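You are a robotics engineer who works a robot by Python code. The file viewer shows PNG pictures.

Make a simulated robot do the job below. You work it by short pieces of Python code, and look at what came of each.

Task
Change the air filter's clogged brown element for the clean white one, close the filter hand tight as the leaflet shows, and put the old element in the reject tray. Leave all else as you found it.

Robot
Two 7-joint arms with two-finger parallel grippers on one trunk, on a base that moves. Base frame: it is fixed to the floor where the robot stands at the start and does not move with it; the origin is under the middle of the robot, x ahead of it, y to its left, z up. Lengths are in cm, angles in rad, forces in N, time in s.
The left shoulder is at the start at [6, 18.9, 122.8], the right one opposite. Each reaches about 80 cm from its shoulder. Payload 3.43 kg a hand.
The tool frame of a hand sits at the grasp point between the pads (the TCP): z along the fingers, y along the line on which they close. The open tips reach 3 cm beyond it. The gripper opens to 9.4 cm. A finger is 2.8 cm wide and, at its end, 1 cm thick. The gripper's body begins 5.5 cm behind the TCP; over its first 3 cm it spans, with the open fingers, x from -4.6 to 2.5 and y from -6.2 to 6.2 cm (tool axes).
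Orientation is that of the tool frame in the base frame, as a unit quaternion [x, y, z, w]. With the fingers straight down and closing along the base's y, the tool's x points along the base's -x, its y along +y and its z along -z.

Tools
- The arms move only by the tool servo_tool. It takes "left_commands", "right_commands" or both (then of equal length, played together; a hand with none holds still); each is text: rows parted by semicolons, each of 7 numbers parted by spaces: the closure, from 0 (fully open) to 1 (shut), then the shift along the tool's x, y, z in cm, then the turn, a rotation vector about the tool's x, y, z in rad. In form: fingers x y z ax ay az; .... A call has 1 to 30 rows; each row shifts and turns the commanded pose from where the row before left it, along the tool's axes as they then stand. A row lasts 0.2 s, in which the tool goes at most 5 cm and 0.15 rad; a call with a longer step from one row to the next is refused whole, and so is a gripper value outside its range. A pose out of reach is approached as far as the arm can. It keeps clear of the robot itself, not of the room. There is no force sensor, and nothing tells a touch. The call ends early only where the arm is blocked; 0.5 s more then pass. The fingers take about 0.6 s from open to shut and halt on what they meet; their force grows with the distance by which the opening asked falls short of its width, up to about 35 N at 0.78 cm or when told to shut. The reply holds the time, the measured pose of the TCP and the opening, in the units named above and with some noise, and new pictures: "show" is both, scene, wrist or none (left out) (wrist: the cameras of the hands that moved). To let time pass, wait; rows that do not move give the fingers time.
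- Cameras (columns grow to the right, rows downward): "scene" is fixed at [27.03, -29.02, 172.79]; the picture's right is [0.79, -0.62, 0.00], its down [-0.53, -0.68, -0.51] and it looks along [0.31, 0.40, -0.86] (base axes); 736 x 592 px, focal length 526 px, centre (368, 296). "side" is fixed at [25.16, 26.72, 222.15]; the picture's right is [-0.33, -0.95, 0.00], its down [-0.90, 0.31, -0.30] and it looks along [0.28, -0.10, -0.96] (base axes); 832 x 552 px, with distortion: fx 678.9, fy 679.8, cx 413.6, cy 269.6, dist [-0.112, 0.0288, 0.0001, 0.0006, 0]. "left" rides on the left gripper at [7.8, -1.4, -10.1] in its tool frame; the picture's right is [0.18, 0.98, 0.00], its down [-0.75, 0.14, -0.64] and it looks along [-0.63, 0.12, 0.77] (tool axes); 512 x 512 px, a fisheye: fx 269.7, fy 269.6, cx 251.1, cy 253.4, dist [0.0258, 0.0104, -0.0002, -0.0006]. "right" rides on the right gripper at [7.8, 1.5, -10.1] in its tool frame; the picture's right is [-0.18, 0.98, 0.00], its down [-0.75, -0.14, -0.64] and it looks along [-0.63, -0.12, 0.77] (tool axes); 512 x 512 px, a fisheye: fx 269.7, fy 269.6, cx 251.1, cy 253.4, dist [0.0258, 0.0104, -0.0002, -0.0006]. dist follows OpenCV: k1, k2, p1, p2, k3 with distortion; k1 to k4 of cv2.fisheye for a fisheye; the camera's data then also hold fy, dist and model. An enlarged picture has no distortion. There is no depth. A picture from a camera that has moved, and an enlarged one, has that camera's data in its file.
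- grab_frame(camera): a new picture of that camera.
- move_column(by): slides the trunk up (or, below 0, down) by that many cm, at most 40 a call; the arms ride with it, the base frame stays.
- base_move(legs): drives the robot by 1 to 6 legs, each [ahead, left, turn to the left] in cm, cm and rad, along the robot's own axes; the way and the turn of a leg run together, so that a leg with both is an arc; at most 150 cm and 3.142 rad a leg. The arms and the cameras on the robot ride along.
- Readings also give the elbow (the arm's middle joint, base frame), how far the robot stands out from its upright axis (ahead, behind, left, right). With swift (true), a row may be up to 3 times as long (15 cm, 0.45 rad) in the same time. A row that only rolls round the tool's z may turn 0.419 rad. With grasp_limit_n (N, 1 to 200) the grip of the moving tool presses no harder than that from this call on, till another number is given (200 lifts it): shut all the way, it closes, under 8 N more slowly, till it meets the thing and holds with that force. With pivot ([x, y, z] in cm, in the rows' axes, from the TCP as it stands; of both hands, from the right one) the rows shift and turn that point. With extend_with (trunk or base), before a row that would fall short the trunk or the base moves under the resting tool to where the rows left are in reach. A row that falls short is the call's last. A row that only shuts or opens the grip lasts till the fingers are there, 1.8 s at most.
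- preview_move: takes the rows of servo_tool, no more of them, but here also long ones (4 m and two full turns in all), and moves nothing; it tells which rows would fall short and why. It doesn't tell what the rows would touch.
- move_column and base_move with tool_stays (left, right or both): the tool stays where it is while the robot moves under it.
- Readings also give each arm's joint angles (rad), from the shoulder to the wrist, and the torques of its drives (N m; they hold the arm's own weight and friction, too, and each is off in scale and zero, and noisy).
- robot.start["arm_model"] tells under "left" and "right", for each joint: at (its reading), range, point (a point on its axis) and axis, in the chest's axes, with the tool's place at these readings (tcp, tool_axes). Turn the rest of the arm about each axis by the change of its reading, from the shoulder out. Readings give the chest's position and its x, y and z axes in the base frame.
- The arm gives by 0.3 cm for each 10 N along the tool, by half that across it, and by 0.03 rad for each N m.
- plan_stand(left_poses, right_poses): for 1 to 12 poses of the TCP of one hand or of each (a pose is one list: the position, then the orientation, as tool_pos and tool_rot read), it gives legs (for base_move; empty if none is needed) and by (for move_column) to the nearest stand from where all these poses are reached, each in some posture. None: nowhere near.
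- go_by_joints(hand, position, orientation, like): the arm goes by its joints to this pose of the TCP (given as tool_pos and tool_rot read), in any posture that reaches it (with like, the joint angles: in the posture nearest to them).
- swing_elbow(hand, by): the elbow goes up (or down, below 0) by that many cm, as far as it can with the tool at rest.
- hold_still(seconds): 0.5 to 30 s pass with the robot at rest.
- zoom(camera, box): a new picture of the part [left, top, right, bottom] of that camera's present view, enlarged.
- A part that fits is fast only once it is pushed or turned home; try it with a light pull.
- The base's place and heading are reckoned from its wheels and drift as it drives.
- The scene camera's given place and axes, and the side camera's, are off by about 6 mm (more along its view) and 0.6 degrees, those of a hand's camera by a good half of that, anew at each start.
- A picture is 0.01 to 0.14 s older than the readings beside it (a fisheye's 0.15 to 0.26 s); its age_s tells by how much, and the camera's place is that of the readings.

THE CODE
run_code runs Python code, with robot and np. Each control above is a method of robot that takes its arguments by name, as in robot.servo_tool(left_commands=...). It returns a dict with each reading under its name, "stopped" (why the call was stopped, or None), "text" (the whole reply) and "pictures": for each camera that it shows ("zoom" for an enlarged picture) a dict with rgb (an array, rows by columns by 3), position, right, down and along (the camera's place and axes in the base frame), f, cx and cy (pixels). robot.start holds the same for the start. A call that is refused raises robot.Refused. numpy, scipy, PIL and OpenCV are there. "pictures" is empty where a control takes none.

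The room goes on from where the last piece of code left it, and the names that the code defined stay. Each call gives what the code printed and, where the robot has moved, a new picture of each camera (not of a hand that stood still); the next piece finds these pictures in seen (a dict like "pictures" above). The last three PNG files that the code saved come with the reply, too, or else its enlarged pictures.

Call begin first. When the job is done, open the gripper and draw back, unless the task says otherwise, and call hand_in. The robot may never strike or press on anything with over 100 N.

Request:
begin()

```text
The code runs in /workdir/runs/start0.
t: 0.0
left_tool_pos: [50.85, 31.06, 107.46]
left_tool_rot: [0.0, 1.0, 0.001, -0.001]
left_opening: 9.39
left_joint angles: [0.262, 0.695, 0.099, 1.51, 0.0, 0.836, -0.264]
left_joint torques: [0.39, -13.31, -9.38, -1.95, 0.14, 0.16, 0.09]
left_elbow: [29.32, 24.99, 143.55]
right_tool_pos: [34.52, -5.66, 109.94]
right_tool_rot: [0.0, 1.0, 0.0, 0.0]
right_opening: 9.4
right_joint angles: [-0.433, 0.175, 0.304, 2.065, 0.0, 0.597, 0.435]
right_joint torques: [-0.37, -8.29, -7.13, -3.78, -0.07, 0.01, 0.11]
right_elbow: [17.83, -13.46, 151.14]
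trunk travel left (down, up): [-80.0, 19.0]
robot x, y, heading: [0.3, 0.16, -0.003]
stands out: [55.9, 23.0, 37.2, 27.5]
chest position: [0.26, 0.05, 122.76]
chest axes: [[1.0, 0.0, -0.0016], [0.0, 1.0, -0.0007], [0.0016, 0.0007, 1.0]]
at 0 s; pictures: scene, right, left, side
```

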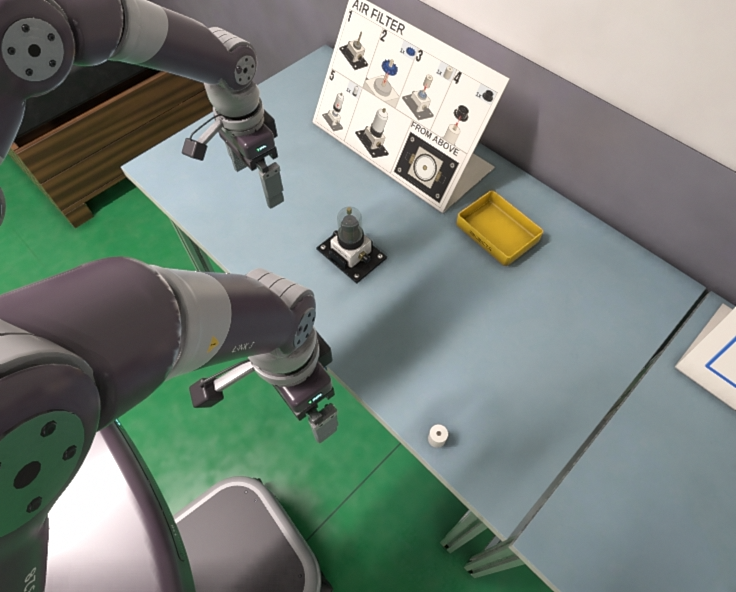

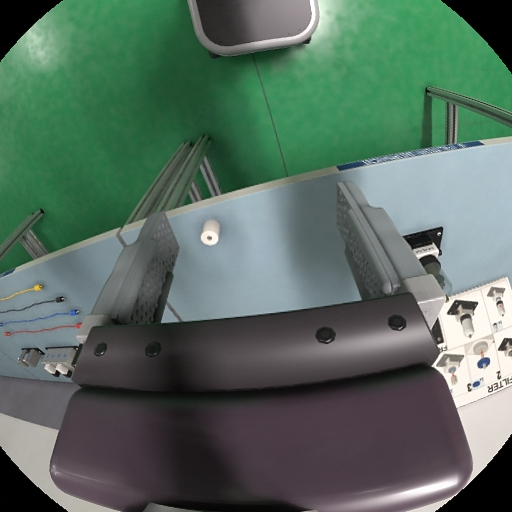

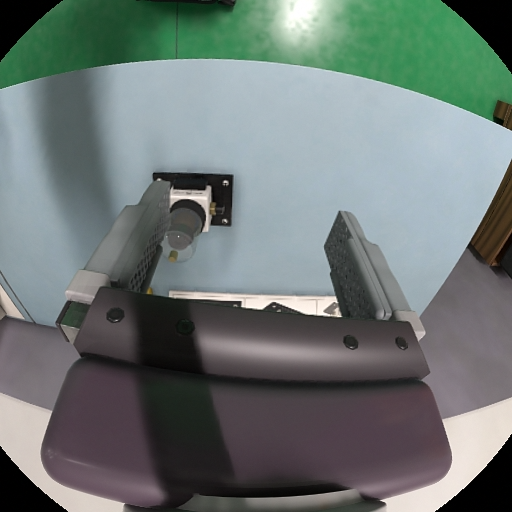

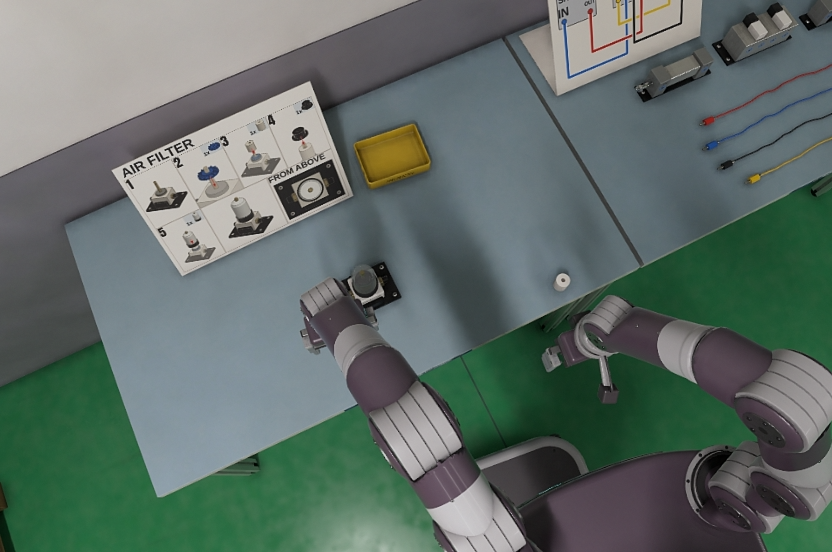

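```python
import numpy as np, cv2
from PIL import Image
def sv(r,name,key='zoom'):
    Image.fromarray(r['pictures'][key]['rgb']).save(name)
r=robot.zoom(camera='scene',box=[300,0,520,220]); sv(r,'a.png')
r=robot.zoom(camera='scene',box=[300,190,400,290]); sv(r,'b.png')
r=robot.zoom(camera='side',box=[105,70,365,290]); sv(r,'c.png')
print(r['text'])
print(robot.start['arm_model'])
print(robot.start.keys())
```

```text
2.42 times; it has an f, cx and cy of its own
{'left': {'at': [0.26267, 0.69516, 0.10018, 1.50954, 0.00017, 0.83619, -0.26285], 'range': [[-2.25147, 2.25147], [-0.31416, 2.70526], [-0.45379, 1.65806], [0.03491, 2.56563], [-2.86234, 2.86234], [-2.00713, 0.95993], [-3.00197, 3.00197]], 'point': [[5.81, 18.8, -9.94], [5.8, 18.8, 0.06], [15.6, 21.43, 12.27], [28.88, 24.99, 20.94], [37.33, 27.27, 17.73], [50.54, 30.82, 5.43], [50.55, 30.83, -1.57]], 'axis': [[-0.0016, -0.0007, 1.0], [-0.2596, 0.9657, 0.0003], [-0.2596, 0.9657, 0.0003], [-0.2596, 0.9657, 0.0003], [-0.7181, -0.1933, 0.6686], [-0.2597, 0.9657, 0.0001], [-0.0022, -0.0007, 1.0]], 'slides': [False, False, False, False, False, False, False], 'tcp': [50.58, 30.84, -15.07], 'tool_axes': [[-1.0, 0.0, -0.0022], [0.0, 1.0, 0.0007], [0.0022, 0.0007, -1.0]]}, 'right': {'at': [-0.43337, 0.17471, 0.30299, 2.06542, -0.00052, 0.59778, 0.43389], 'range': [[-2.25147, 2.25147], [-0.31416, 2.70526], [-0.45379, 1.65806], [0.03491, 2.56563], [-2.86234, 2.86234], [-2.00713, 0.95993], [-3.00197, 3.00197]], 'point': [[5.81, -18.96, -9.96], [5.8, -18.97, 0.04], [8.28, -17.82, 15.68], [17.68, -13.47, 28.2], [24.71, -10.22, 23.01], [34.14, -5.85, 7.84], [34.15, -5.85, 0.84]], 'axis': [[0.0016, 0.0007, -1.0], [-0.42, 0.9075, 0.0], [-0.42, 0.9075, 0.0], [-0.42, 0.9075, 0.0], [0.5125, 0.2372, -0.8253], [-0.4204, 0.9073, -0.0004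], [0.0023, 0.0007, -1.0]], 'slides': [False, False, False, False, False, False, False], 'tcp': [34.18, -5.84, -12.66], 'tool_axes': [[-1.0, -0.0001, -0.0023], [-0.0001, 1.0, 0.0007], [0.0023, 0.0007, -1.0]]}}
dict_keys(['stopped', 'text', 't', 'left_tool_pos', 'left_tool_rot', 'left_opening', 'left_joint angles', 'left_joint torques', 'left_elbow', 'right_tool_pos', 'right_tool_rot', 'right_opening', 'right_joint angles', 'right_joint torques', 'right_elbow', 'trunk travel left (down, up)', 'robot x, y, heading', 'stands out', 'chest position', 'chest axes', 'pictures', 'arm_model'])
at 0 s; pictures: a.png, b.png, c.png
```

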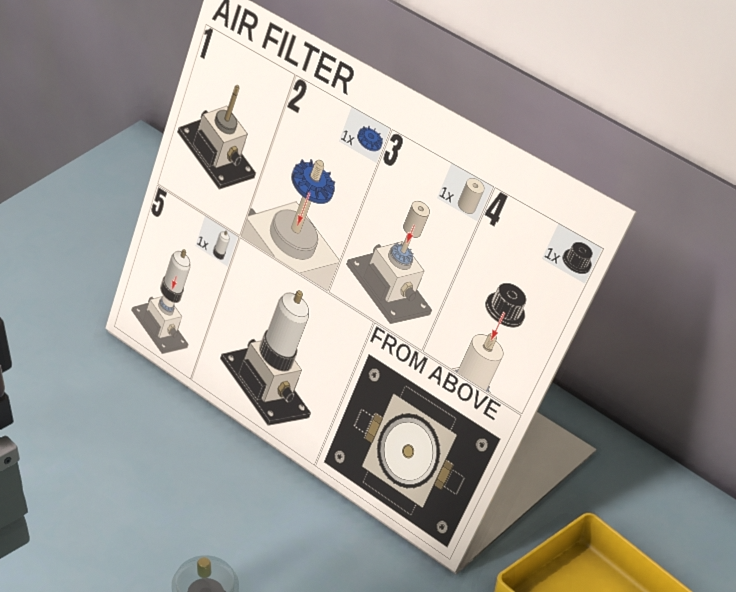

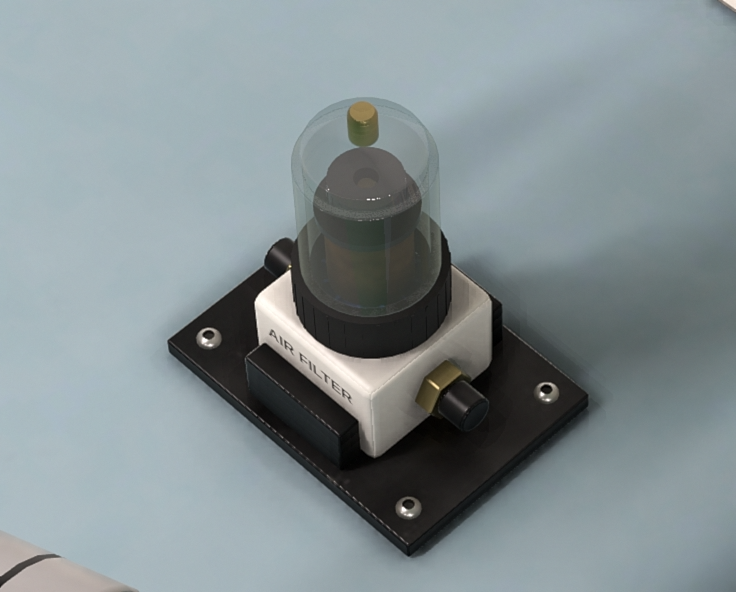

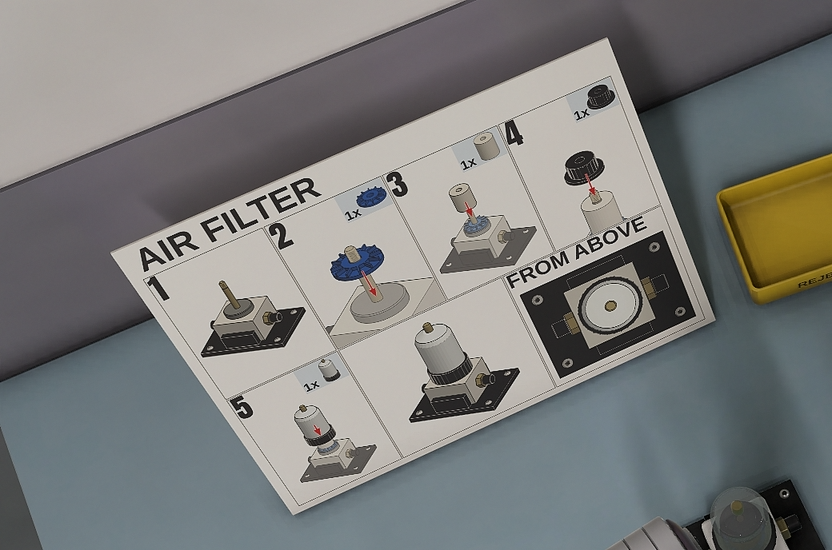

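```python
r=robot.zoom(camera='scene',box=[355,25,455,125]); sv(r,'a.png')
r=robot.zoom(camera='scene',box=[425,55,515,145]); sv(r,'b.png')
r=robot.zoom(camera='scene',box=[310,70,410,170]); sv(r,'c.png')
```

```text
at 0 s; pictures: a.png, b.png, c.png
```

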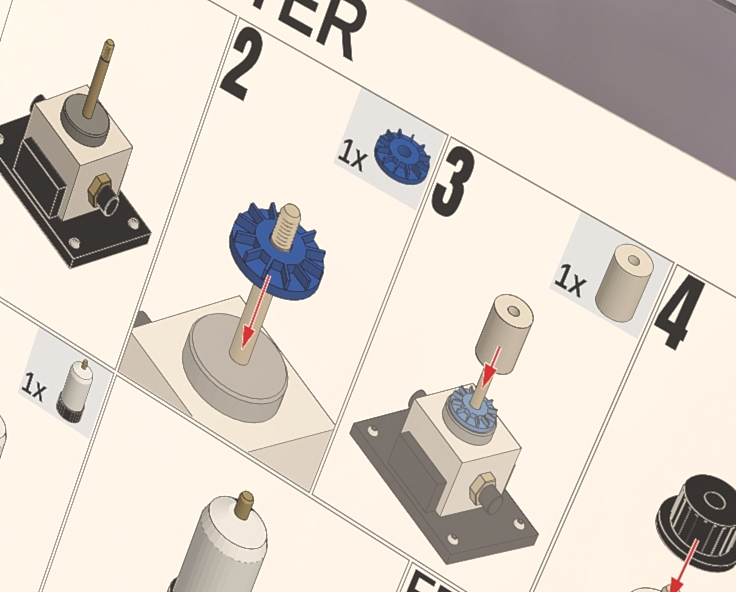

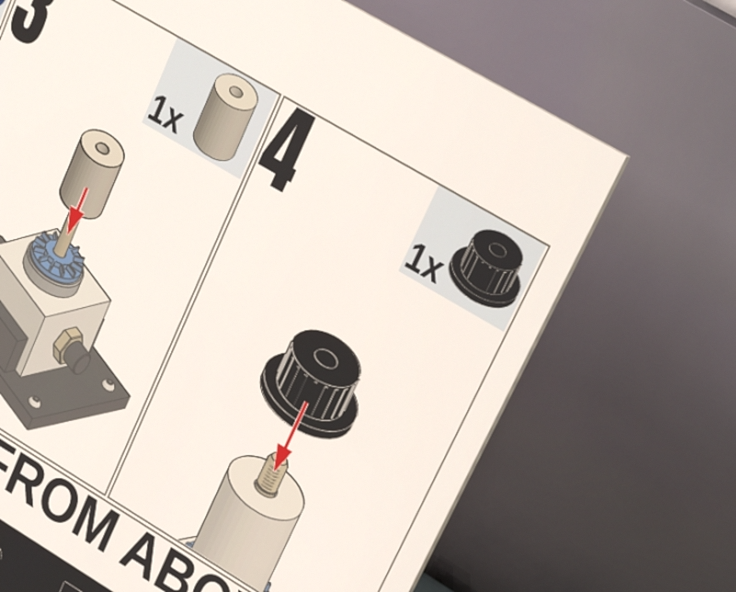

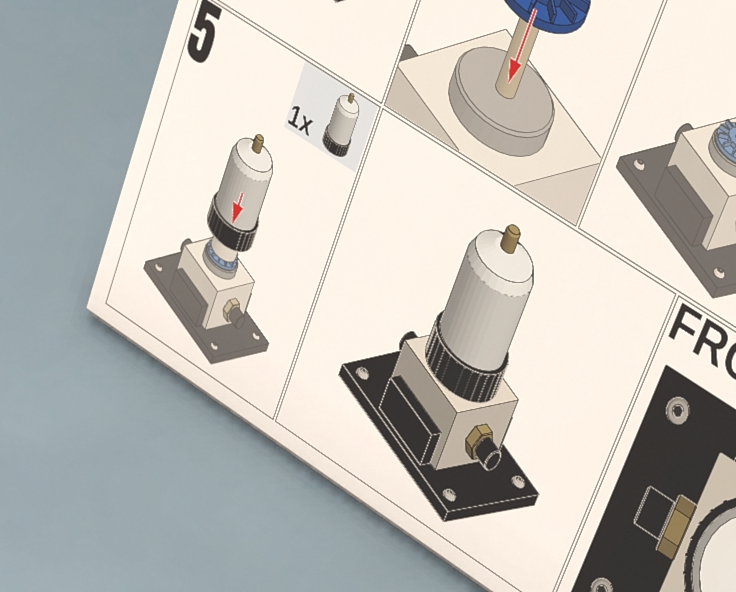

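```python
r=robot.zoom(camera='scene',box=[400,400,480,470]); sv(r,'a.png')
r=robot.zoom(camera='side',box=[320,240,420,330]); sv(r,'b.png')
r=robot.zoom(camera='left',box=[130,160,250,280]); sv(r,'c.png')
for k,v in robot.start['pictures'].items(): print(k,{a:b for a,b in v.items() if a!='rgb'})
print({a:b for a,b in r['pictures']['zoom'].items() if a!='rgb'})
```

```text
scene {'position': array([ 27.03, -29.02, 172.79]), 'right': array([ 0.7884, -0.6152,  0.    ]), 'down': array([-0.5297, -0.6789, -0.5083]), 'along': array([ 0.3127,  0.4008, -0.8612]), 'f': 525.5, 'cx': 368.0, 'cy': 296.0, 'age_s': 0.09}
right {'position': array([ 26.79,  -4.06, 119.88]), 'right': array([ 1.852e-01,  9.827e-01, -9.000e-04]), 'down': array([ 0.7543, -0.1416,  0.641 ]), 'along': array([ 0.6298, -0.1194, -0.7675]), 'f': 269.7, 'cx': 251.1, 'cy': 253.4, 'fy': 269.6, 'dist': array([ 0.0258,  0.0104, -0.0002, -0.0006]), 'model': 'fisheye', 'age_s': 0.188}
left {'position': array([ 43.03,  29.63, 117.39]), 'right': array([-1.850e-01,  9.827e-01, -2.000e-04]), 'down': array([0.7542, 0.1419, 0.6412]), 'along': array([ 0.6301,  0.1184, -0.7675]), 'f': 269.7, 'cx': 251.1, 'cy': 253.4, 'fy': 269.6, 'dist': array([ 0.0258,  0.0104, -0.0002, -0.0006]), 'model': 'fisheye', 'age_s': 0.21}
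side {'position': array([ 25.16,  26.72, 222.15]), 'right': array([-0.3267, -0.9451,  0.    ]), 'down': array([-0.903 ,  0.3122, -0.2952]), 'along': array([ 0.279 , -0.0965, -0.9554]), 'f': 678.9, 'cx': 413.6, 'cy': 269.6, 'fy': 679.8, 'dist': array([-1.12e-01,  2.88e-02,  1.00e-04,  6.00e-04,  0.00e+00]), 'model': 'radial', 'age_s': 0.094}
{'position': array([ 43.03,  29.63, 117.39]), 'right': array([-1.850e-01,  9.827e-01, -2.000e-04]), 'down': array([0.7542, 0.1419, 0.6412]), 'along': array([ 0.6301,  0.1184, -0.7675]), 'f': 1035.8, 'cx': 516.2, 'cy': 400.5, 'age_s': 0.21}
at 0 s; pictures: a.png, b.png, c.png
```

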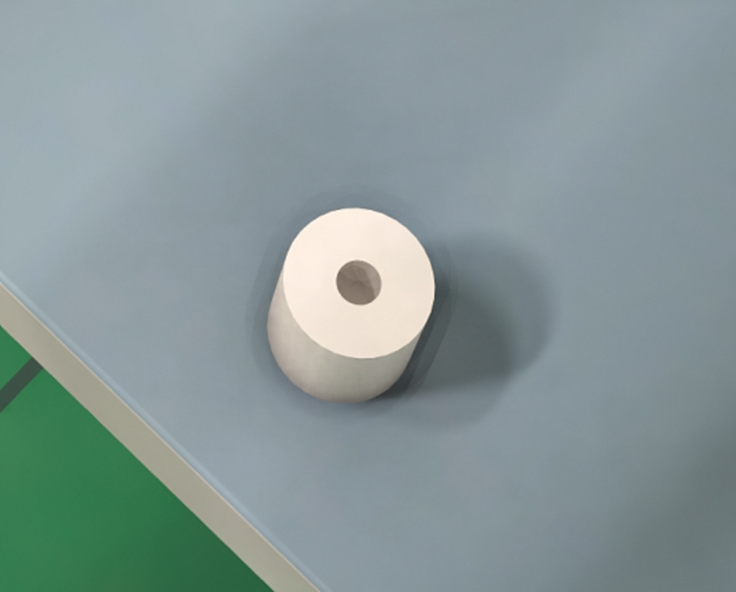

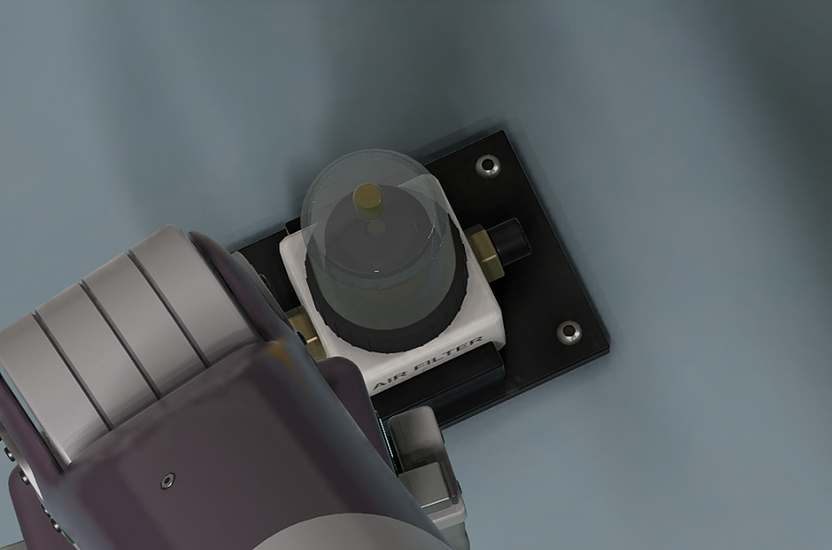

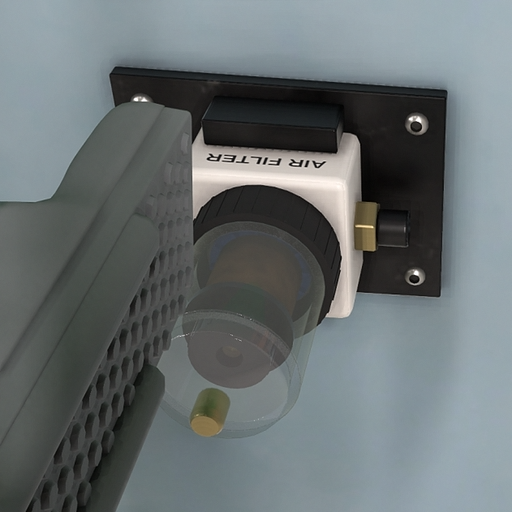

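```python
from scipy.spatial.transform import Rotation as Rot
Z={}
def zoom(cam,box,name):
    r=robot.zoom(camera=cam,box=[int(b) for b in box]); p=r['pictures']['zoom']; Z[name]=p
    Image.fromarray(p['rgb']).save(name+'.png'); return p
def ray(p,u,v):
    m=p.get('model')
    if m=='fisheye':
        K=np.array([[p['f'],0,p['cx']],[0,p['fy'],p['cy']],[0,0,1]])
        x,y=cv2.fisheye.undistortPoints(np.array([[[u,v]]],float),K,np.array(p['dist'],float))[0,0]
    elif m=='radial':
        K=np.array([[p['f'],0,p['cx']],[0,p['fy'],p['cy']],[0,0,1]])
        x,y=cv2.undistortPoints(np.array([[[u,v]]],float),K,np.array(p['dist'],float))[0,0]
    else:
        x=(u-p['cx'])/p['f']; y=(v-p['cy'])/p['f']
    d=x*np.array(p['right'])+y*np.array(p['down'])+np.array(p['along'])
    return np.array(p['position'],float),d/np.linalg.norm(d)
def proj(p,P):
    d=np.array(P,float)-np.array(p['position'])
    c=np.array([d@p['right'],d@p['down'],d@p['along']])
    m=p.get('model')
    if m=='fisheye':
        rr=np.hypot(c[0],c[1]); th=np.arctan2(rr,c[2]); k=p['dist']
        td=th*(1+k[0]*th**2+k[1]*th**4+k[2]*th**6+k[3]*th**8)
        return np.array([p['cx']+p['f']*td*c[0]/max(rr,1e-9),p['cy']+p['fy']*td*c[1]/max(rr,1e-9)])
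    if m=='radial':
        K=np.array([[p['f'],0,p['cx']],[0,p['fy'],p['cy']],[0,0,1]])
        return cv2.projectPoints(c[None],np.zeros(3),np.zeros(3),K,np.array(p['dist'],float))[0][0,0]
    return np.array([p['cx']+p['f']*c[0]/c[2],p['cy']+p['f']*c[1]/c[2]])
def tri(*obs):
    A=np.zeros((3,3));b=np.zeros(3);rs=[]
    for p,u,v in obs:
        o,d=ray(p,u,v); M=np.eye(3)-np.outer(d,d); A+=M;b+=M@o; rs.append((o,M))
    P=np.linalg.solve(A,b)
    return P.round(2),[round(float(np.linalg.norm(M@(P-o))),2) for o,M in rs]
def onz(p,u,v,z):
    o,d=ray(p,u,v); return (o+d*(z-o[2])/d[2]).round(2)
s1=zoom('scene',[300,190,400,290],'s1'); d1=zoom('side',[320,240,420,330],'d1'); l1=zoom('left',[130,160,250,280],'l1')
print('drain top',tri((s1,362,112),(d1,367,195),(l1,205,425)))
print('screw far right',tri((s1,547,391),(d1,487,165)))
print('screw near right',tri((s1,408,507),(d1,568,331),(l1,141,99)))
print('screw near left',tri((s1,208,337),(l1,417,124)))
print('corner near right',tri((s1,409,547),(d1,609,348),(l1,111,73)))
P=robot.start['pictures']
print('white top',tri((P['scene'],439,433),(P['side'],563,280),(P['right'],209,238)))
print('table corner far left',tri((P['scene'],329,46),(P['side'],66,223)))
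print('table corner near left',tri((P['scene'],122,168),(P['side'],159,496)))
print('table corner near right',tri((P['scene'],507,541),(P['side'],638,266)))
print('tray corners',tri((P['scene'],494,191),(P['side'],354,142)),tri((P['scene'],544,229),(P['side'],416,123)),tri((P['scene'],507,260),(P['side'],432,163)),tri((P['scene'],458,215),(P['side'],369,183)))
print('leaflet',tri((P['scene'],509,79),(P['side'],311,82)),tri((P['scene'],442,212),(P['side'],353,196)),tri((P['scene'],313,122),(P['side'],183,275)))
```

```text
drain top (array([64.53, 24.19, 94.98]), [0.48, 0.83, 0.45])
screw far right (array([68.31, 19.07, 82.44]), [0.46, 0.46])
screw near right (array([61.77, 18.67, 80.99]), [0.4, 0.87, 0.53])
screw near left (array([60.17, 29.1 , 81.31]), [0.02, 0.02])
corner near right (array([60.92, 17.51, 80.72]), [0.39, 0.8, 0.44])
white top (array([ 52.72, -16.5 ,  82.84]), [0.32, 0.57, 0.27])
table corner far left (array([101.86,  83.85,  82.01]), [0.54, 0.54])
table corner near left (array([36.95, 76.6 , 81.68]), [0.93, 0.93])
table corner near right (array([ 51.19, -35.89,  77.71]), [0.41, 0.41])
tray corners (array([97.68, 15.89, 84.98]), [0.36, 0.36]) (array([96.94,  1.36, 86.67]), [0.2, 0.2]) (array([86.8 ,  1.1 , 85.04]), [0.51, 0.51]) (array([86.86, 15.79, 85.01]), [0.42, 0.42])
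leaflet (array([100.4 ,  21.74, 108.73]), [0.22, 0.22]) (array([86.27, 19.9 , 82.47]), [0.33, 0.33]) (array([80.3 , 60.44, 83.02]), [0.65, 0.65])
at 0 s; pictures: s1.png, d1.png, l1.png
```

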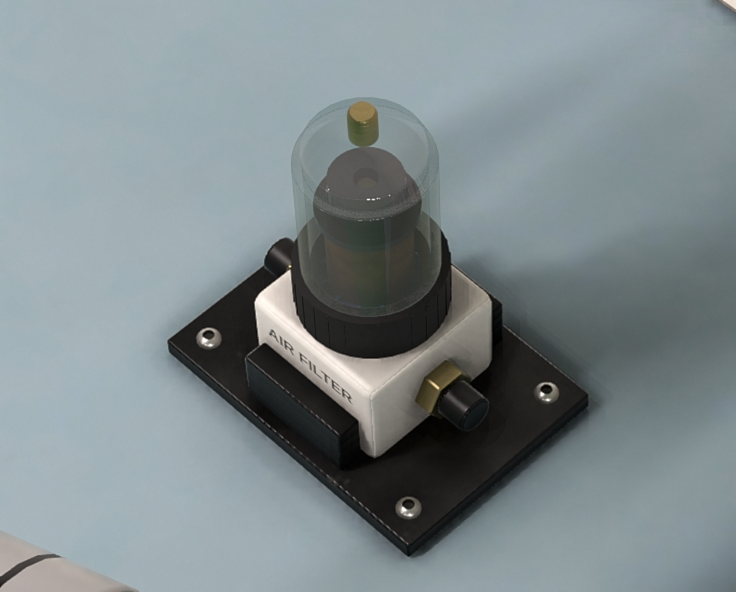

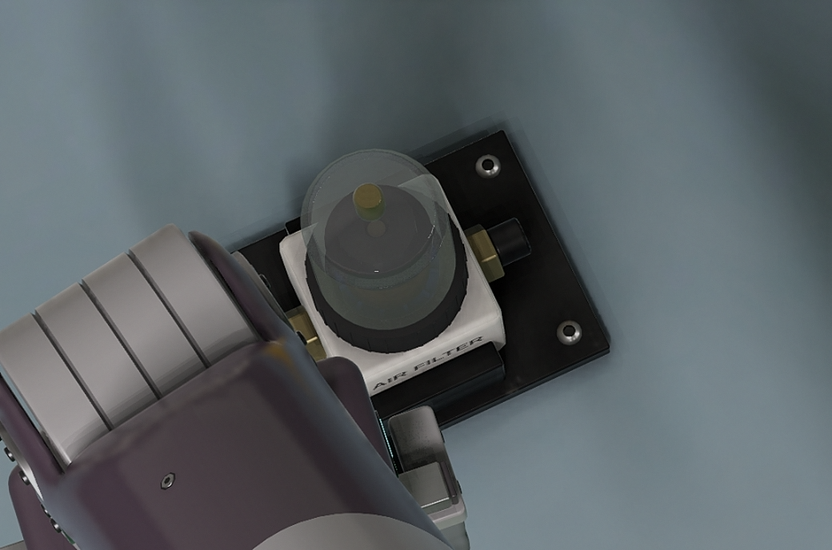

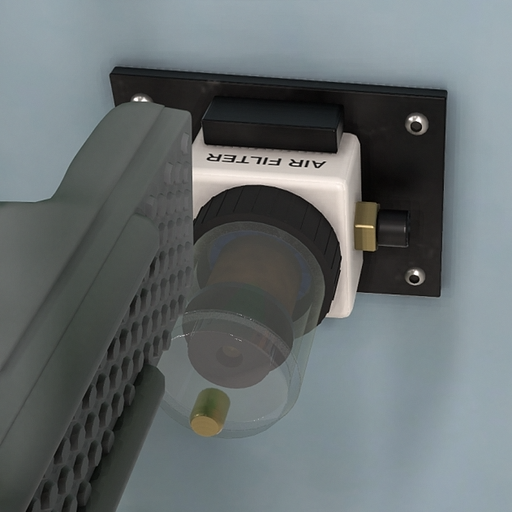

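```python
R0=np.array([[-1,0,0],[0,1,0],[0,0,-1.]])
def Ry(psi): return Rot.from_euler('z',psi).as_matrix()@R0
ST={'last':robot.start}
def upd(r):
    if 'left_tool_pos' in r: ST['last']=r
    return r
def pose(h,r=None):
    r=r or ST['last']; return np.array(r[h+'_tool_pos'],float),Rot.from_quat(r[h+'_tool_rot']).as_matrix()
def yaw(R): 
    M=R@R0.T; return np.arctan2(M[1,0],M[0,0])
def rep(h='left',r=None):
    r=r or ST['last']; p,R=pose(h,r)
    print(h,'t',r['t'],'pos',p,'yaw %.3f'%yaw(R),'zax',R[:,2].round(3),'open',r[h+'_opening'],'q',r[h+'_joint angles'],'tq',r[h+'_joint torques'],'stop',r.get('stopped'))
GR={'left':0.,'right':0.}
def send(h,rows,**kw):
    r=None
    for i in range(0,len(rows),30):
        s='; '.join(' '.join('%.5f'%x for x in row) for row in rows[i:i+30])
        r=upd(robot.servo_tool(**{h+'_commands':s},**kw))
        if r.get('stopped'): print('STOPPED',r['stopped']); break
    GR[h]=rows[-1][0]
    return r
def mkrows(p0,Ra,p1,Rb,g,step=3.,ast=0.14,dyaw=None):
    # straight line; dyaw forces the way round about base z
    if dyaw is None: dyaw=0.
    Rrest=Rot.from_matrix(Rot.from_euler('z',-dyaw).as_matrix()@Rb@Ra.T).as_rotvec()
    n=int(max(1,np.ceil(np.linalg.norm(p1-p0)/step),np.ceil((abs(dyaw)+np.linalg.norm(Rrest))/ast)))
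    rows=[];pp,RR=p0,Ra
    for i in range(1,n+1):
        s=i/n; p=p0+(p1-p0)*s; R=Rot.from_euler('z',dyaw*s).as_matrix()@Rot.from_rotvec(Rrest*s).as_matrix()@Ra
        rows.append([g,*(RR.T@(p-pp)),*Rot.from_matrix(RR.T@R).as_rotvec()]); pp,RR=p,R
    return rows
def cyaw(h):
    # continuous yaw from joint 7
    p,R=pose(h); y=yaw(R); q=ST['last'][h+'_joint angles']
    est=q[6]+(q[0] if h=='left' else -q[0]) if h=='left' else q[6]-q[0]-0.867*0
    return y+2*np.pi*np.round((est-y)/(2*np.pi))
def goto(h,pos,psi=None,g=None,step=3.,R=None,**kw):
    p0,Ra=pose(h); g=GR[h] if g is None else g
    y0=cyaw(h)
    if psi is None: psi=y0
    Rb=Ry(psi) if R is None else R
    return send(h,mkrows(p0,Ra,np.array(pos,float),Rb,g,step,dyaw=psi-y0),**kw)
V=[]
def view(h='left',cen=(64.3,24.1,86),half=75,name=None):
    r=robot.grab_frame(camera=h); p=r['pictures'][h]
    u,v=proj(p,cen); u=np.clip(u,half,512-half); v=np.clip(v,half,512-half)
    name=name or 'v%d'%len(V)
    z=zoom(h,[u-half,v-half,u+half,v+half],name)
    z['tool']=pose(h); z['full']=p; V.append(z); return z
goto('left',[58,24,104],0); rep()
upd(robot.hold_still(seconds=0.5)); rep()
z=view(half=85)
```

```text
left t 2.0 pos [ 58.14  23.9  104.03] yaw 0.000 zax [-0.002  0.    -1.   ] open 9.39 q [0.094, 0.956, 0.037, 1.203, 0.0, 0.944, -0.096] tq [0.48, -14.97, -10.4, -1.83, 0.24, 0.29, 0.09] stop None
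left t 2.6 pos [ 58.15  23.91 104.01] yaw 0.000 zax [-0.002  0.    -1.   ] open 9.39 q [0.094, 0.956, 0.037, 1.203, 0.0, 0.946, -0.096] tq [0.22, -15.31, -10.48, -1.92, 0.19, 0.22, 0.1] stop None
at 3 s; pictures: scene, left, side, v0.png
```

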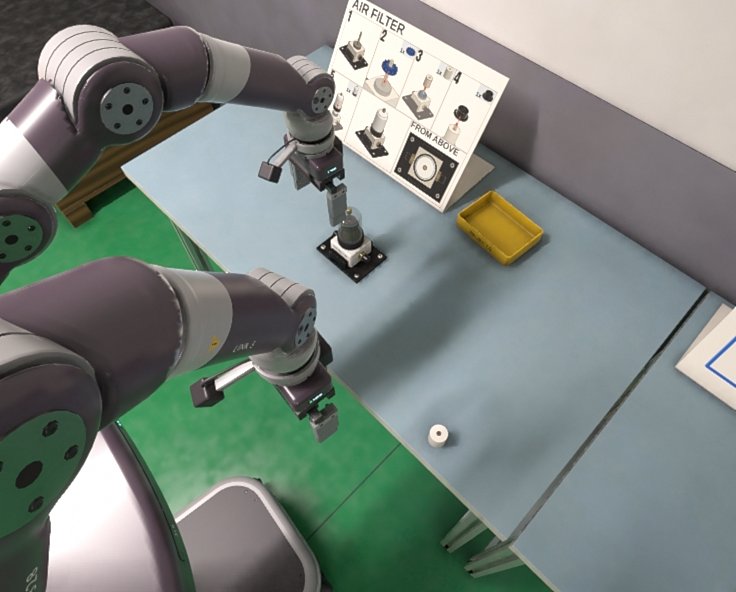

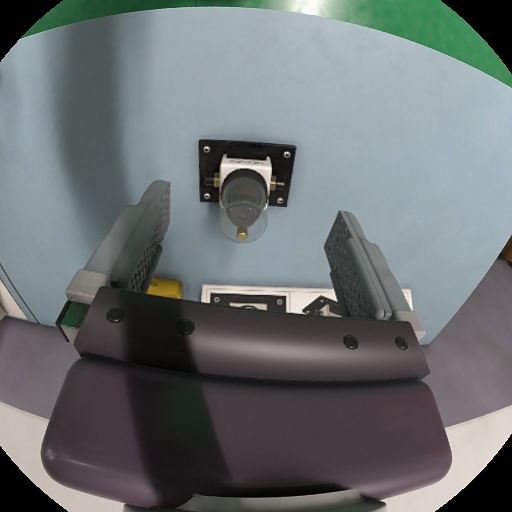

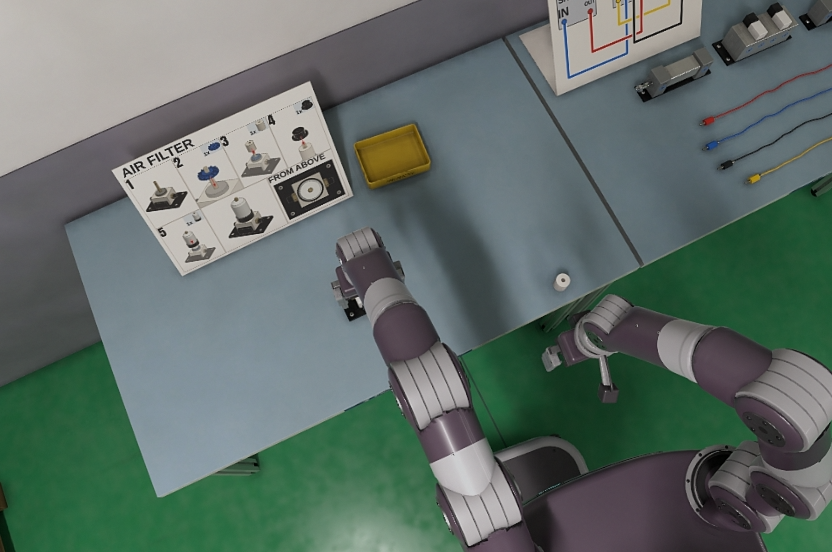

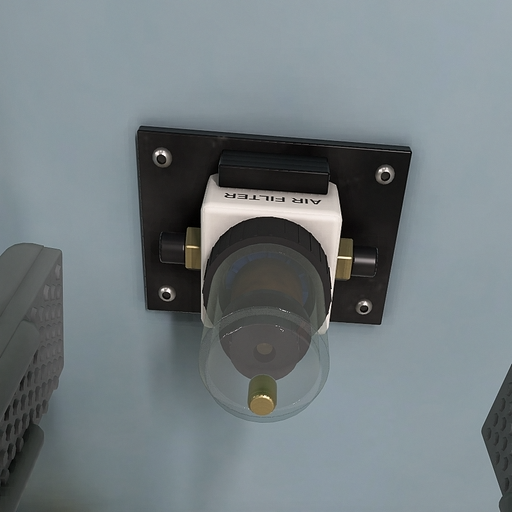

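```python
C=np.array([64.3,24.1])
for psi,d,zz in [(-1.3,2,101.5),(-2.5,0,101.5),(0,-1,101)]:
    goto('left',[C[0]-d*np.cos(psi),C[1]-d*np.sin(psi),zz],psi)
    upd(robot.hold_still(seconds=0.5)); rep()
    z=view(half=85)
```

```text
left t 3.9 pos [ 59.15  24.28 103.33] yaw -0.261 zax [-0.001 -0.004 -1.   ] open 9.39 q [0.103, 1.009, 0.024, 1.136, 0.005, 0.97, -0.367] tq [0.36, -15.45, -10.5, -2.11, 0.19, 0.22, 0.11] stop None
left t 4.9 pos [ 59.19  24.37 103.31] yaw -0.319 zax [-0.001 -0.004 -1.   ] open 9.39 q [0.103, 1.011, 0.026, 1.134, 0.005, 0.97, -0.428] tq [0.54, -15.4, -10.61, -1.99, 0.18, 0.19, 0.07] stop None
left t 5.7 pos [ 59.19  24.37 103.31] yaw -0.319 zax [-0.001 -0.004 -1.   ] open 9.39 q [0.103, 1.011, 0.026, 1.134, 0.005, 0.97, -0.428] tq [0.08, -15.39, -10.53, -1.9, 0.14, 0.19, 0.12] stop None
at 6 s; pictures: scene, left, side, v1.png, v2.png, v3.png
```

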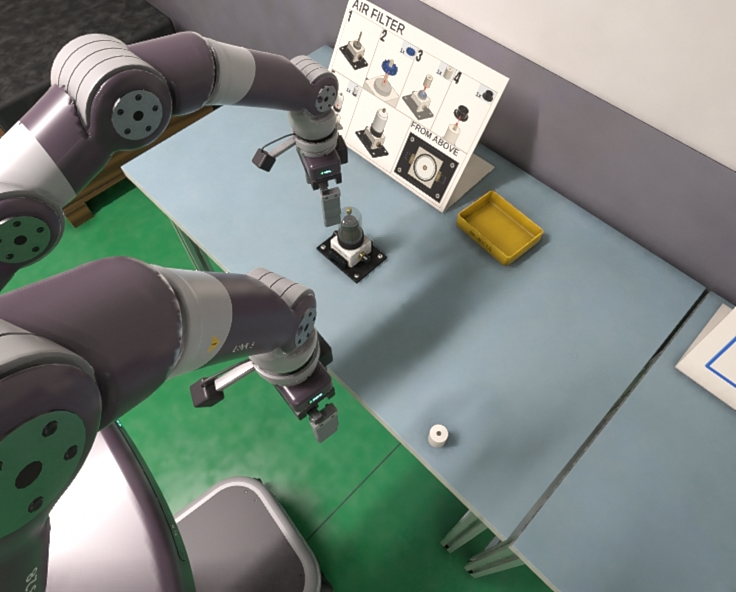

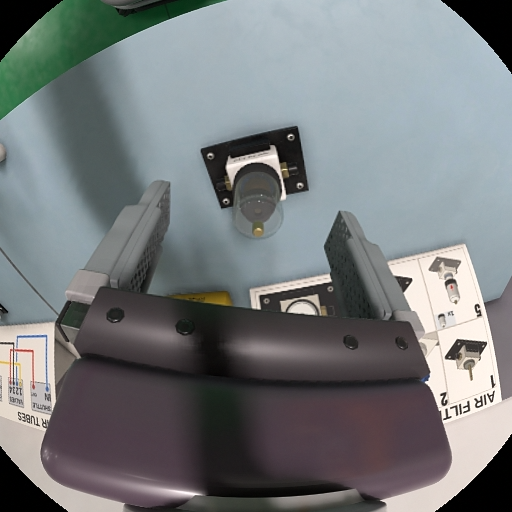

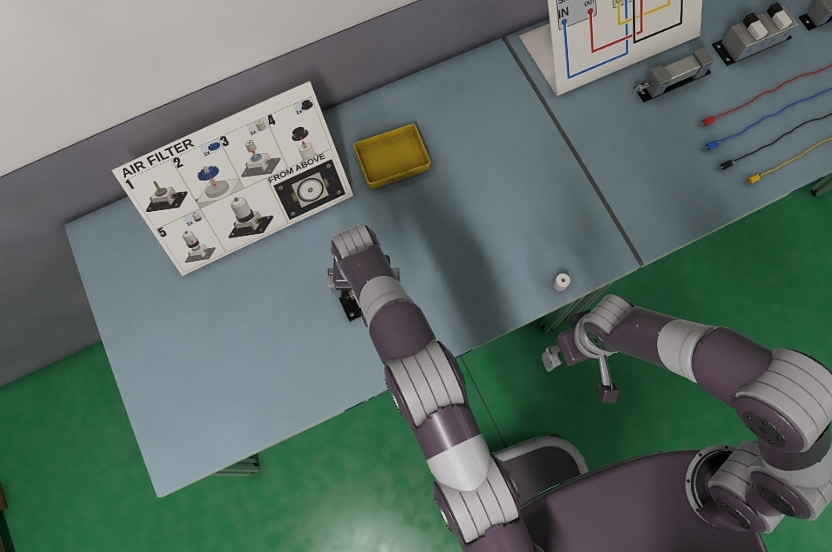

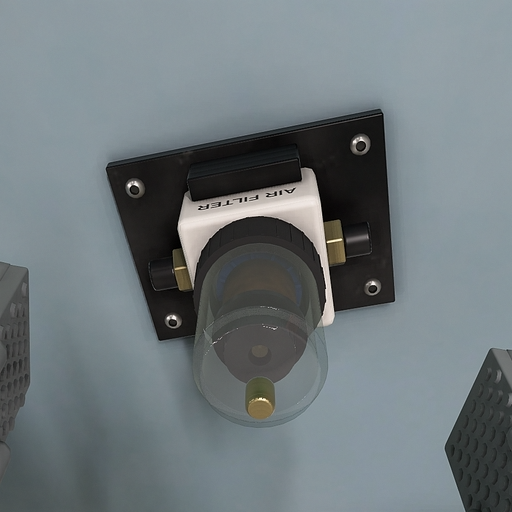

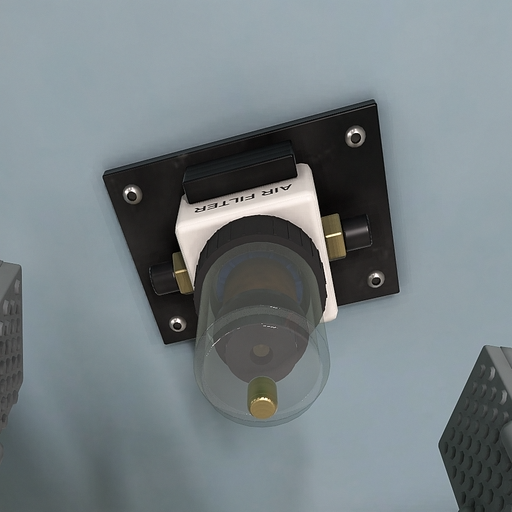

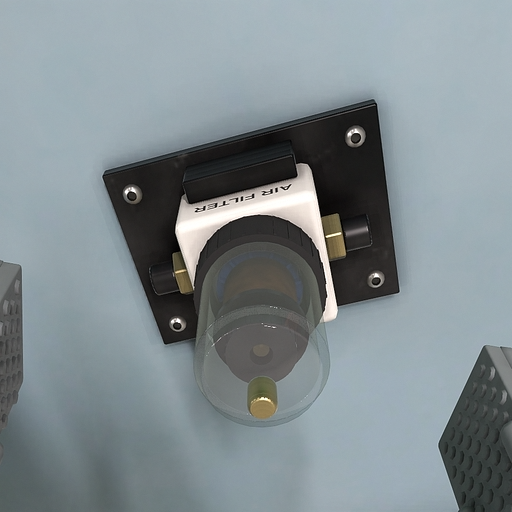

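```python
for psi,d,zz in [(1.3,3,101.5),(2.7,0,101.5),(1.57,-4,104)]:
    goto('left',[C[0]-d*np.cos(psi),C[1]-d*np.sin(psi),zz],psi)
    upd(robot.hold_still(seconds=0.5)); rep()
    z=view(half=85)
```

```text
left t 6.9 pos [ 59.34  24.15 103.12] yaw -0.251 zax [-0.001 -0.008 -1.   ] open 9.39 q [0.101, 1.016, 0.023, 1.131, 0.007, 0.97, -0.356] tq [0.25, -15.52, -10.64, -2.16, 0.17, 0.19, 0.08] stop None
left t 8.1 pos [ 59.33  24.04 102.92] yaw -0.050 zax [-0.004 -0.008 -1.   ] open 9.39 q [0.101, 1.025, 0.024, 1.121, 0.009, 0.972, -0.155] tq [0.06, -15.56, -10.72, -2.48, 0.12, 0.15, 0.07] stop None
left t 9.0 pos [ 59.31  24.08 102.91] yaw -0.042 zax [-0.004 -0.008 -1.   ] open 9.39 q [0.101, 1.025, 0.024, 1.121, 0.009, 0.974, -0.148] tq [0.11, -15.94, -10.51, -1.79, 0.15, 0.19, 0.11] stop None
at 9 s; pictures: scene, left, side, v4.png, v5.png, v6.png
```

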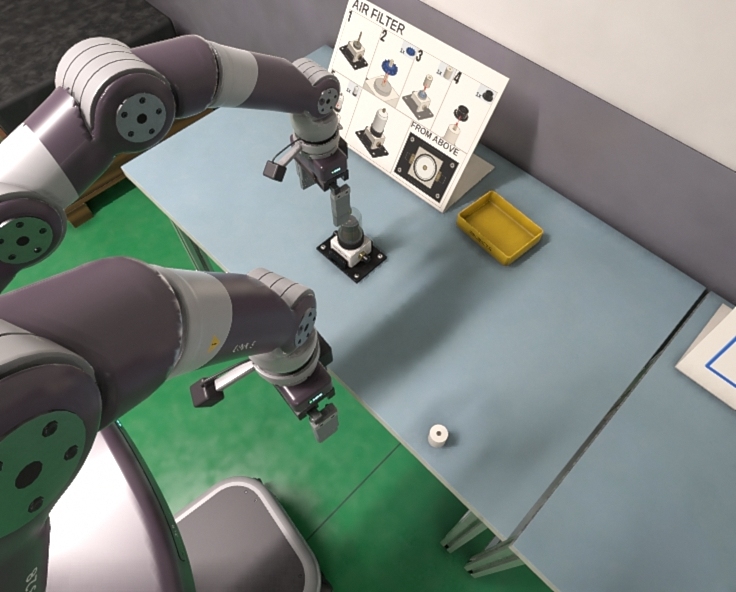

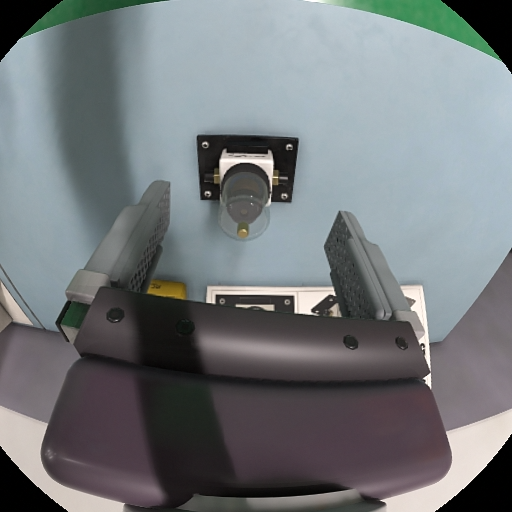

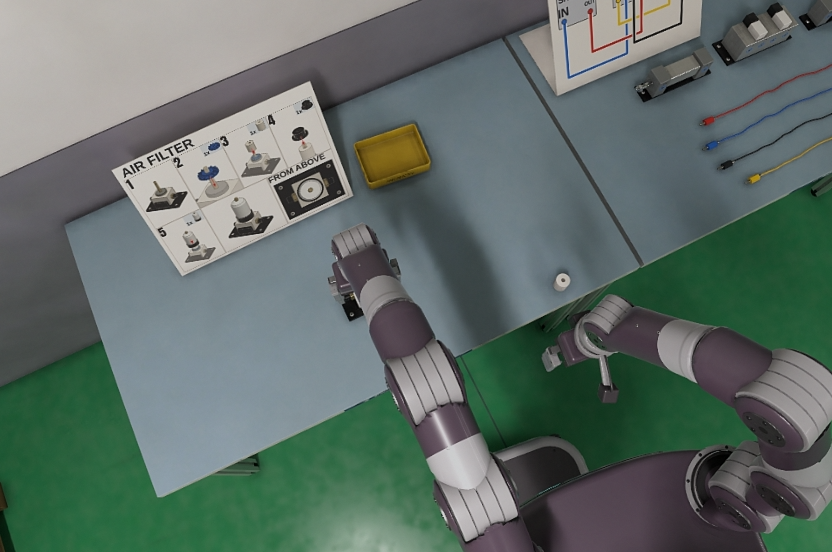

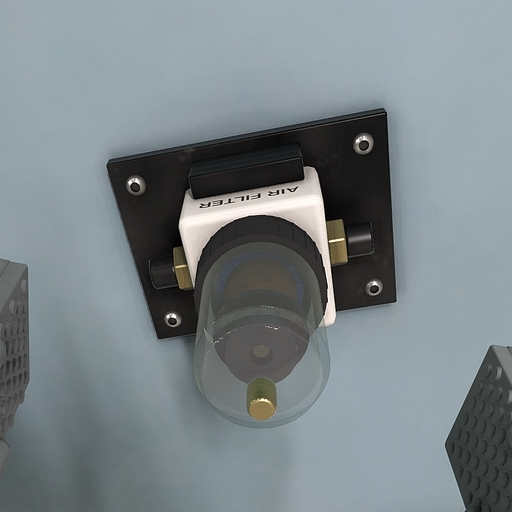

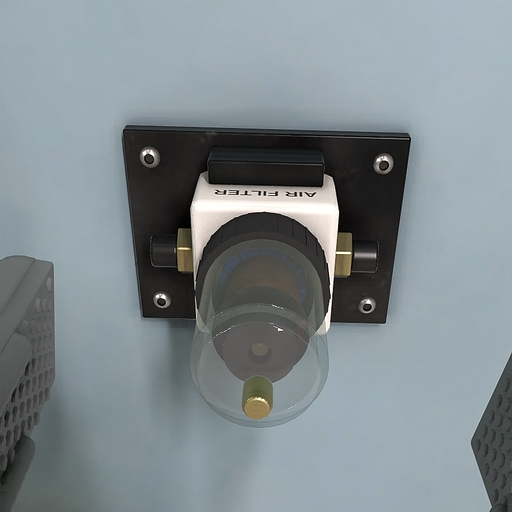

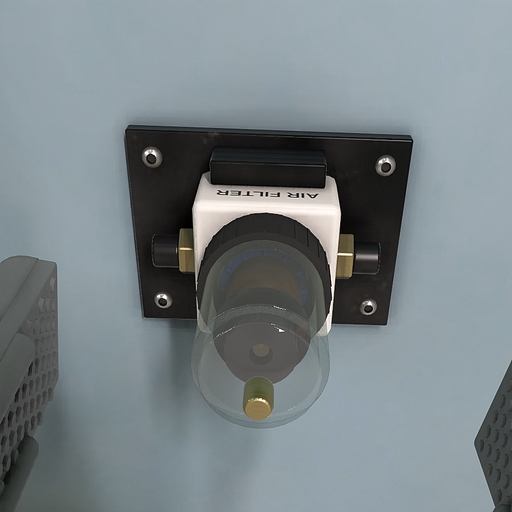

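```python
def prev(h,pos,psi):
    p0,Ra=pose(h); y0=cyaw(h)
    rows=mkrows(p0,Ra,np.array(pos,float),Ry(psi),GR[h],50,1.0,dyaw=psi-y0)
    s='; '.join(' '.join('%.5f'%x for x in row) for row in rows)
    r=robot.preview_move(**{h+'_commands':s}); print(pos,psi,r['text'])
prev('left',[64.3,24.1,104],0)
prev('left',[64.3,24.1,88],0)
def Q(psi): return list(Rot.from_matrix(Ry(psi)).as_quat())
r=robot.plan_stand(left_poses=[[64.3,24.1,106]+Q(0),[64.3,24.1,86]+Q(0),[52.7,-16.5,82]+Q(0),[52.7,-16.5,95]+Q(0)]); print(r['text'])
```

```text
[64.3, 24.1, 104] 0 left hand would fall short: row 1 (row 1: joint 6 at its end (1 is at the shoulder); short by 5.1 cm and 0.035 rad; no clear posture reaches the last pose from here; it does with the base 10.0 cm ahead and 0.0 to the left; it does with the tool turned by [0.192, -0.192, 0.0] rad about the base axes; with extend_with the robot looks for a place from which the rows are in reach)
[64.3, 24.1, 88] 0 left hand would fall short: row 1 (row 1: joint 6 at its end (1 is at the shoulder); short by 8.0 cm and 0.035 rad; no clear posture reaches the last pose from here; it does with the base 10.0 cm ahead and 0.0 to the left; it does with the tool turned by [0.0, -0.262, 0.0] rad about the base axes; with extend_with the robot looks for a place from which the rows are in reach)
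legs: [[7.5, 0.0, 0.0], [0.0, 0.0, -0.524]]
by: 0.0
at 9 s; pictures: scene, side
```

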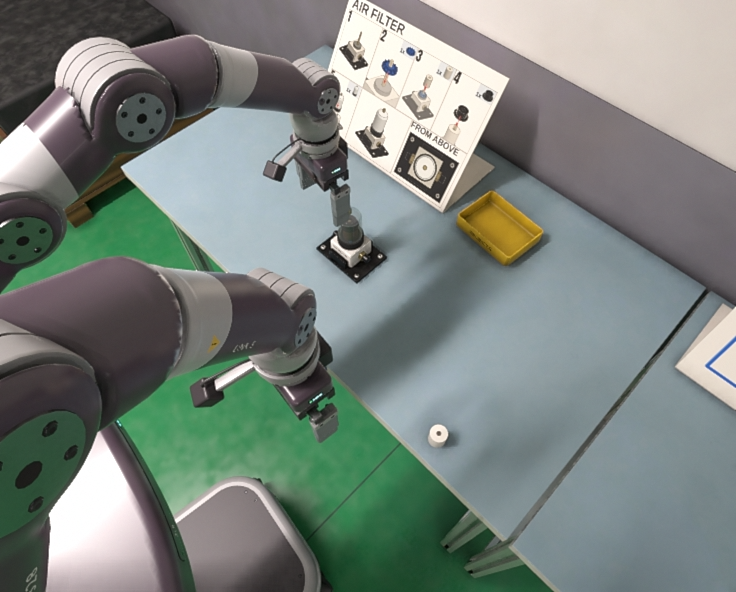

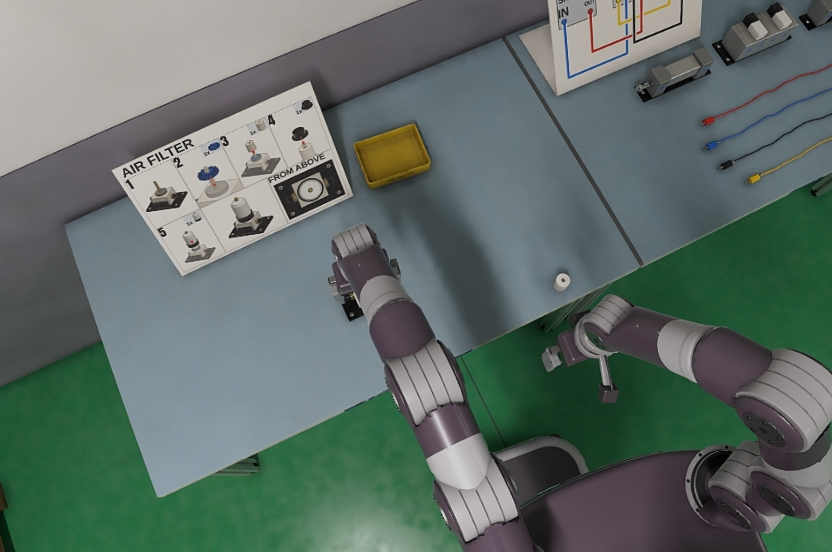

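```python
goto('left',[48,24,107],0); rep()
print('base front',onz(P['side'],540,437,25),onz(P['scene'],240,480,25), tri((P['scene'],243,481),(P['side'],548,437)))
r=upd(robot.base_move(legs=[[14,0,0]])); print(r['text'])
```

```text
left t 11.0 pos [ 47.81  24.   106.91] yaw 0.000 zax [ 0.004 -0.002 -1.   ] open 9.39 q [0.12, 0.546, 0.195, 1.684, 0.002, 0.71, -0.122] tq [0.35, -11.29, -9.23, -1.51, 0.12, 0.23, 0.1] stop None
base front [ 23.8  -10.95  25.  ] [17.81 15.49 25.  ] (array([22.64, -1.84, 81.32]), [1.0, 1.0])
t: 12.8
left_tool_pos: [62.02, 23.85, 107.08]
left_tool_rot: [0.002, 1.0, 0.0, 0.0]
left_opening: 9.39
left_joint angles: [0.119, 0.546, 0.195, 1.684, 0.0, 0.712, -0.122]
left_joint torques: [0.47, -12.36, -8.55, -1.07, 0.16, 0.15, 0.06]
left_elbow: [41.47, 21.34, 145.71]
right_tool_pos: [48.94, -5.84, 109.97]
right_tool_rot: [0.0, 1.0, -0.001, -0.003]
right_opening: 9.4
right_joint angles: [-0.431, 0.178, 0.302, 2.061, 0.0, 0.6, 0.431]
right_joint torques: [-0.42, -8.86, -6.98, -3.28, -0.11, -0.06, 0.09]
right_elbow: [32.09, -13.29, 150.99]
trunk travel left (down, up): [-80.0, 19.0]
robot x, y, heading: [14.43, 0.0, 0.005]
stands out: [52.6, 24.6, 30.1, 27.5]
chest position: [14.41, 0.0, 122.74]
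chest axes: [[1.0, -0.0005, -0.0031], [0.0005, 1.0, -0.0006], [0.0031, 0.0006, 1.0]]
at 13 s; pictures: scene, right, left, side
```

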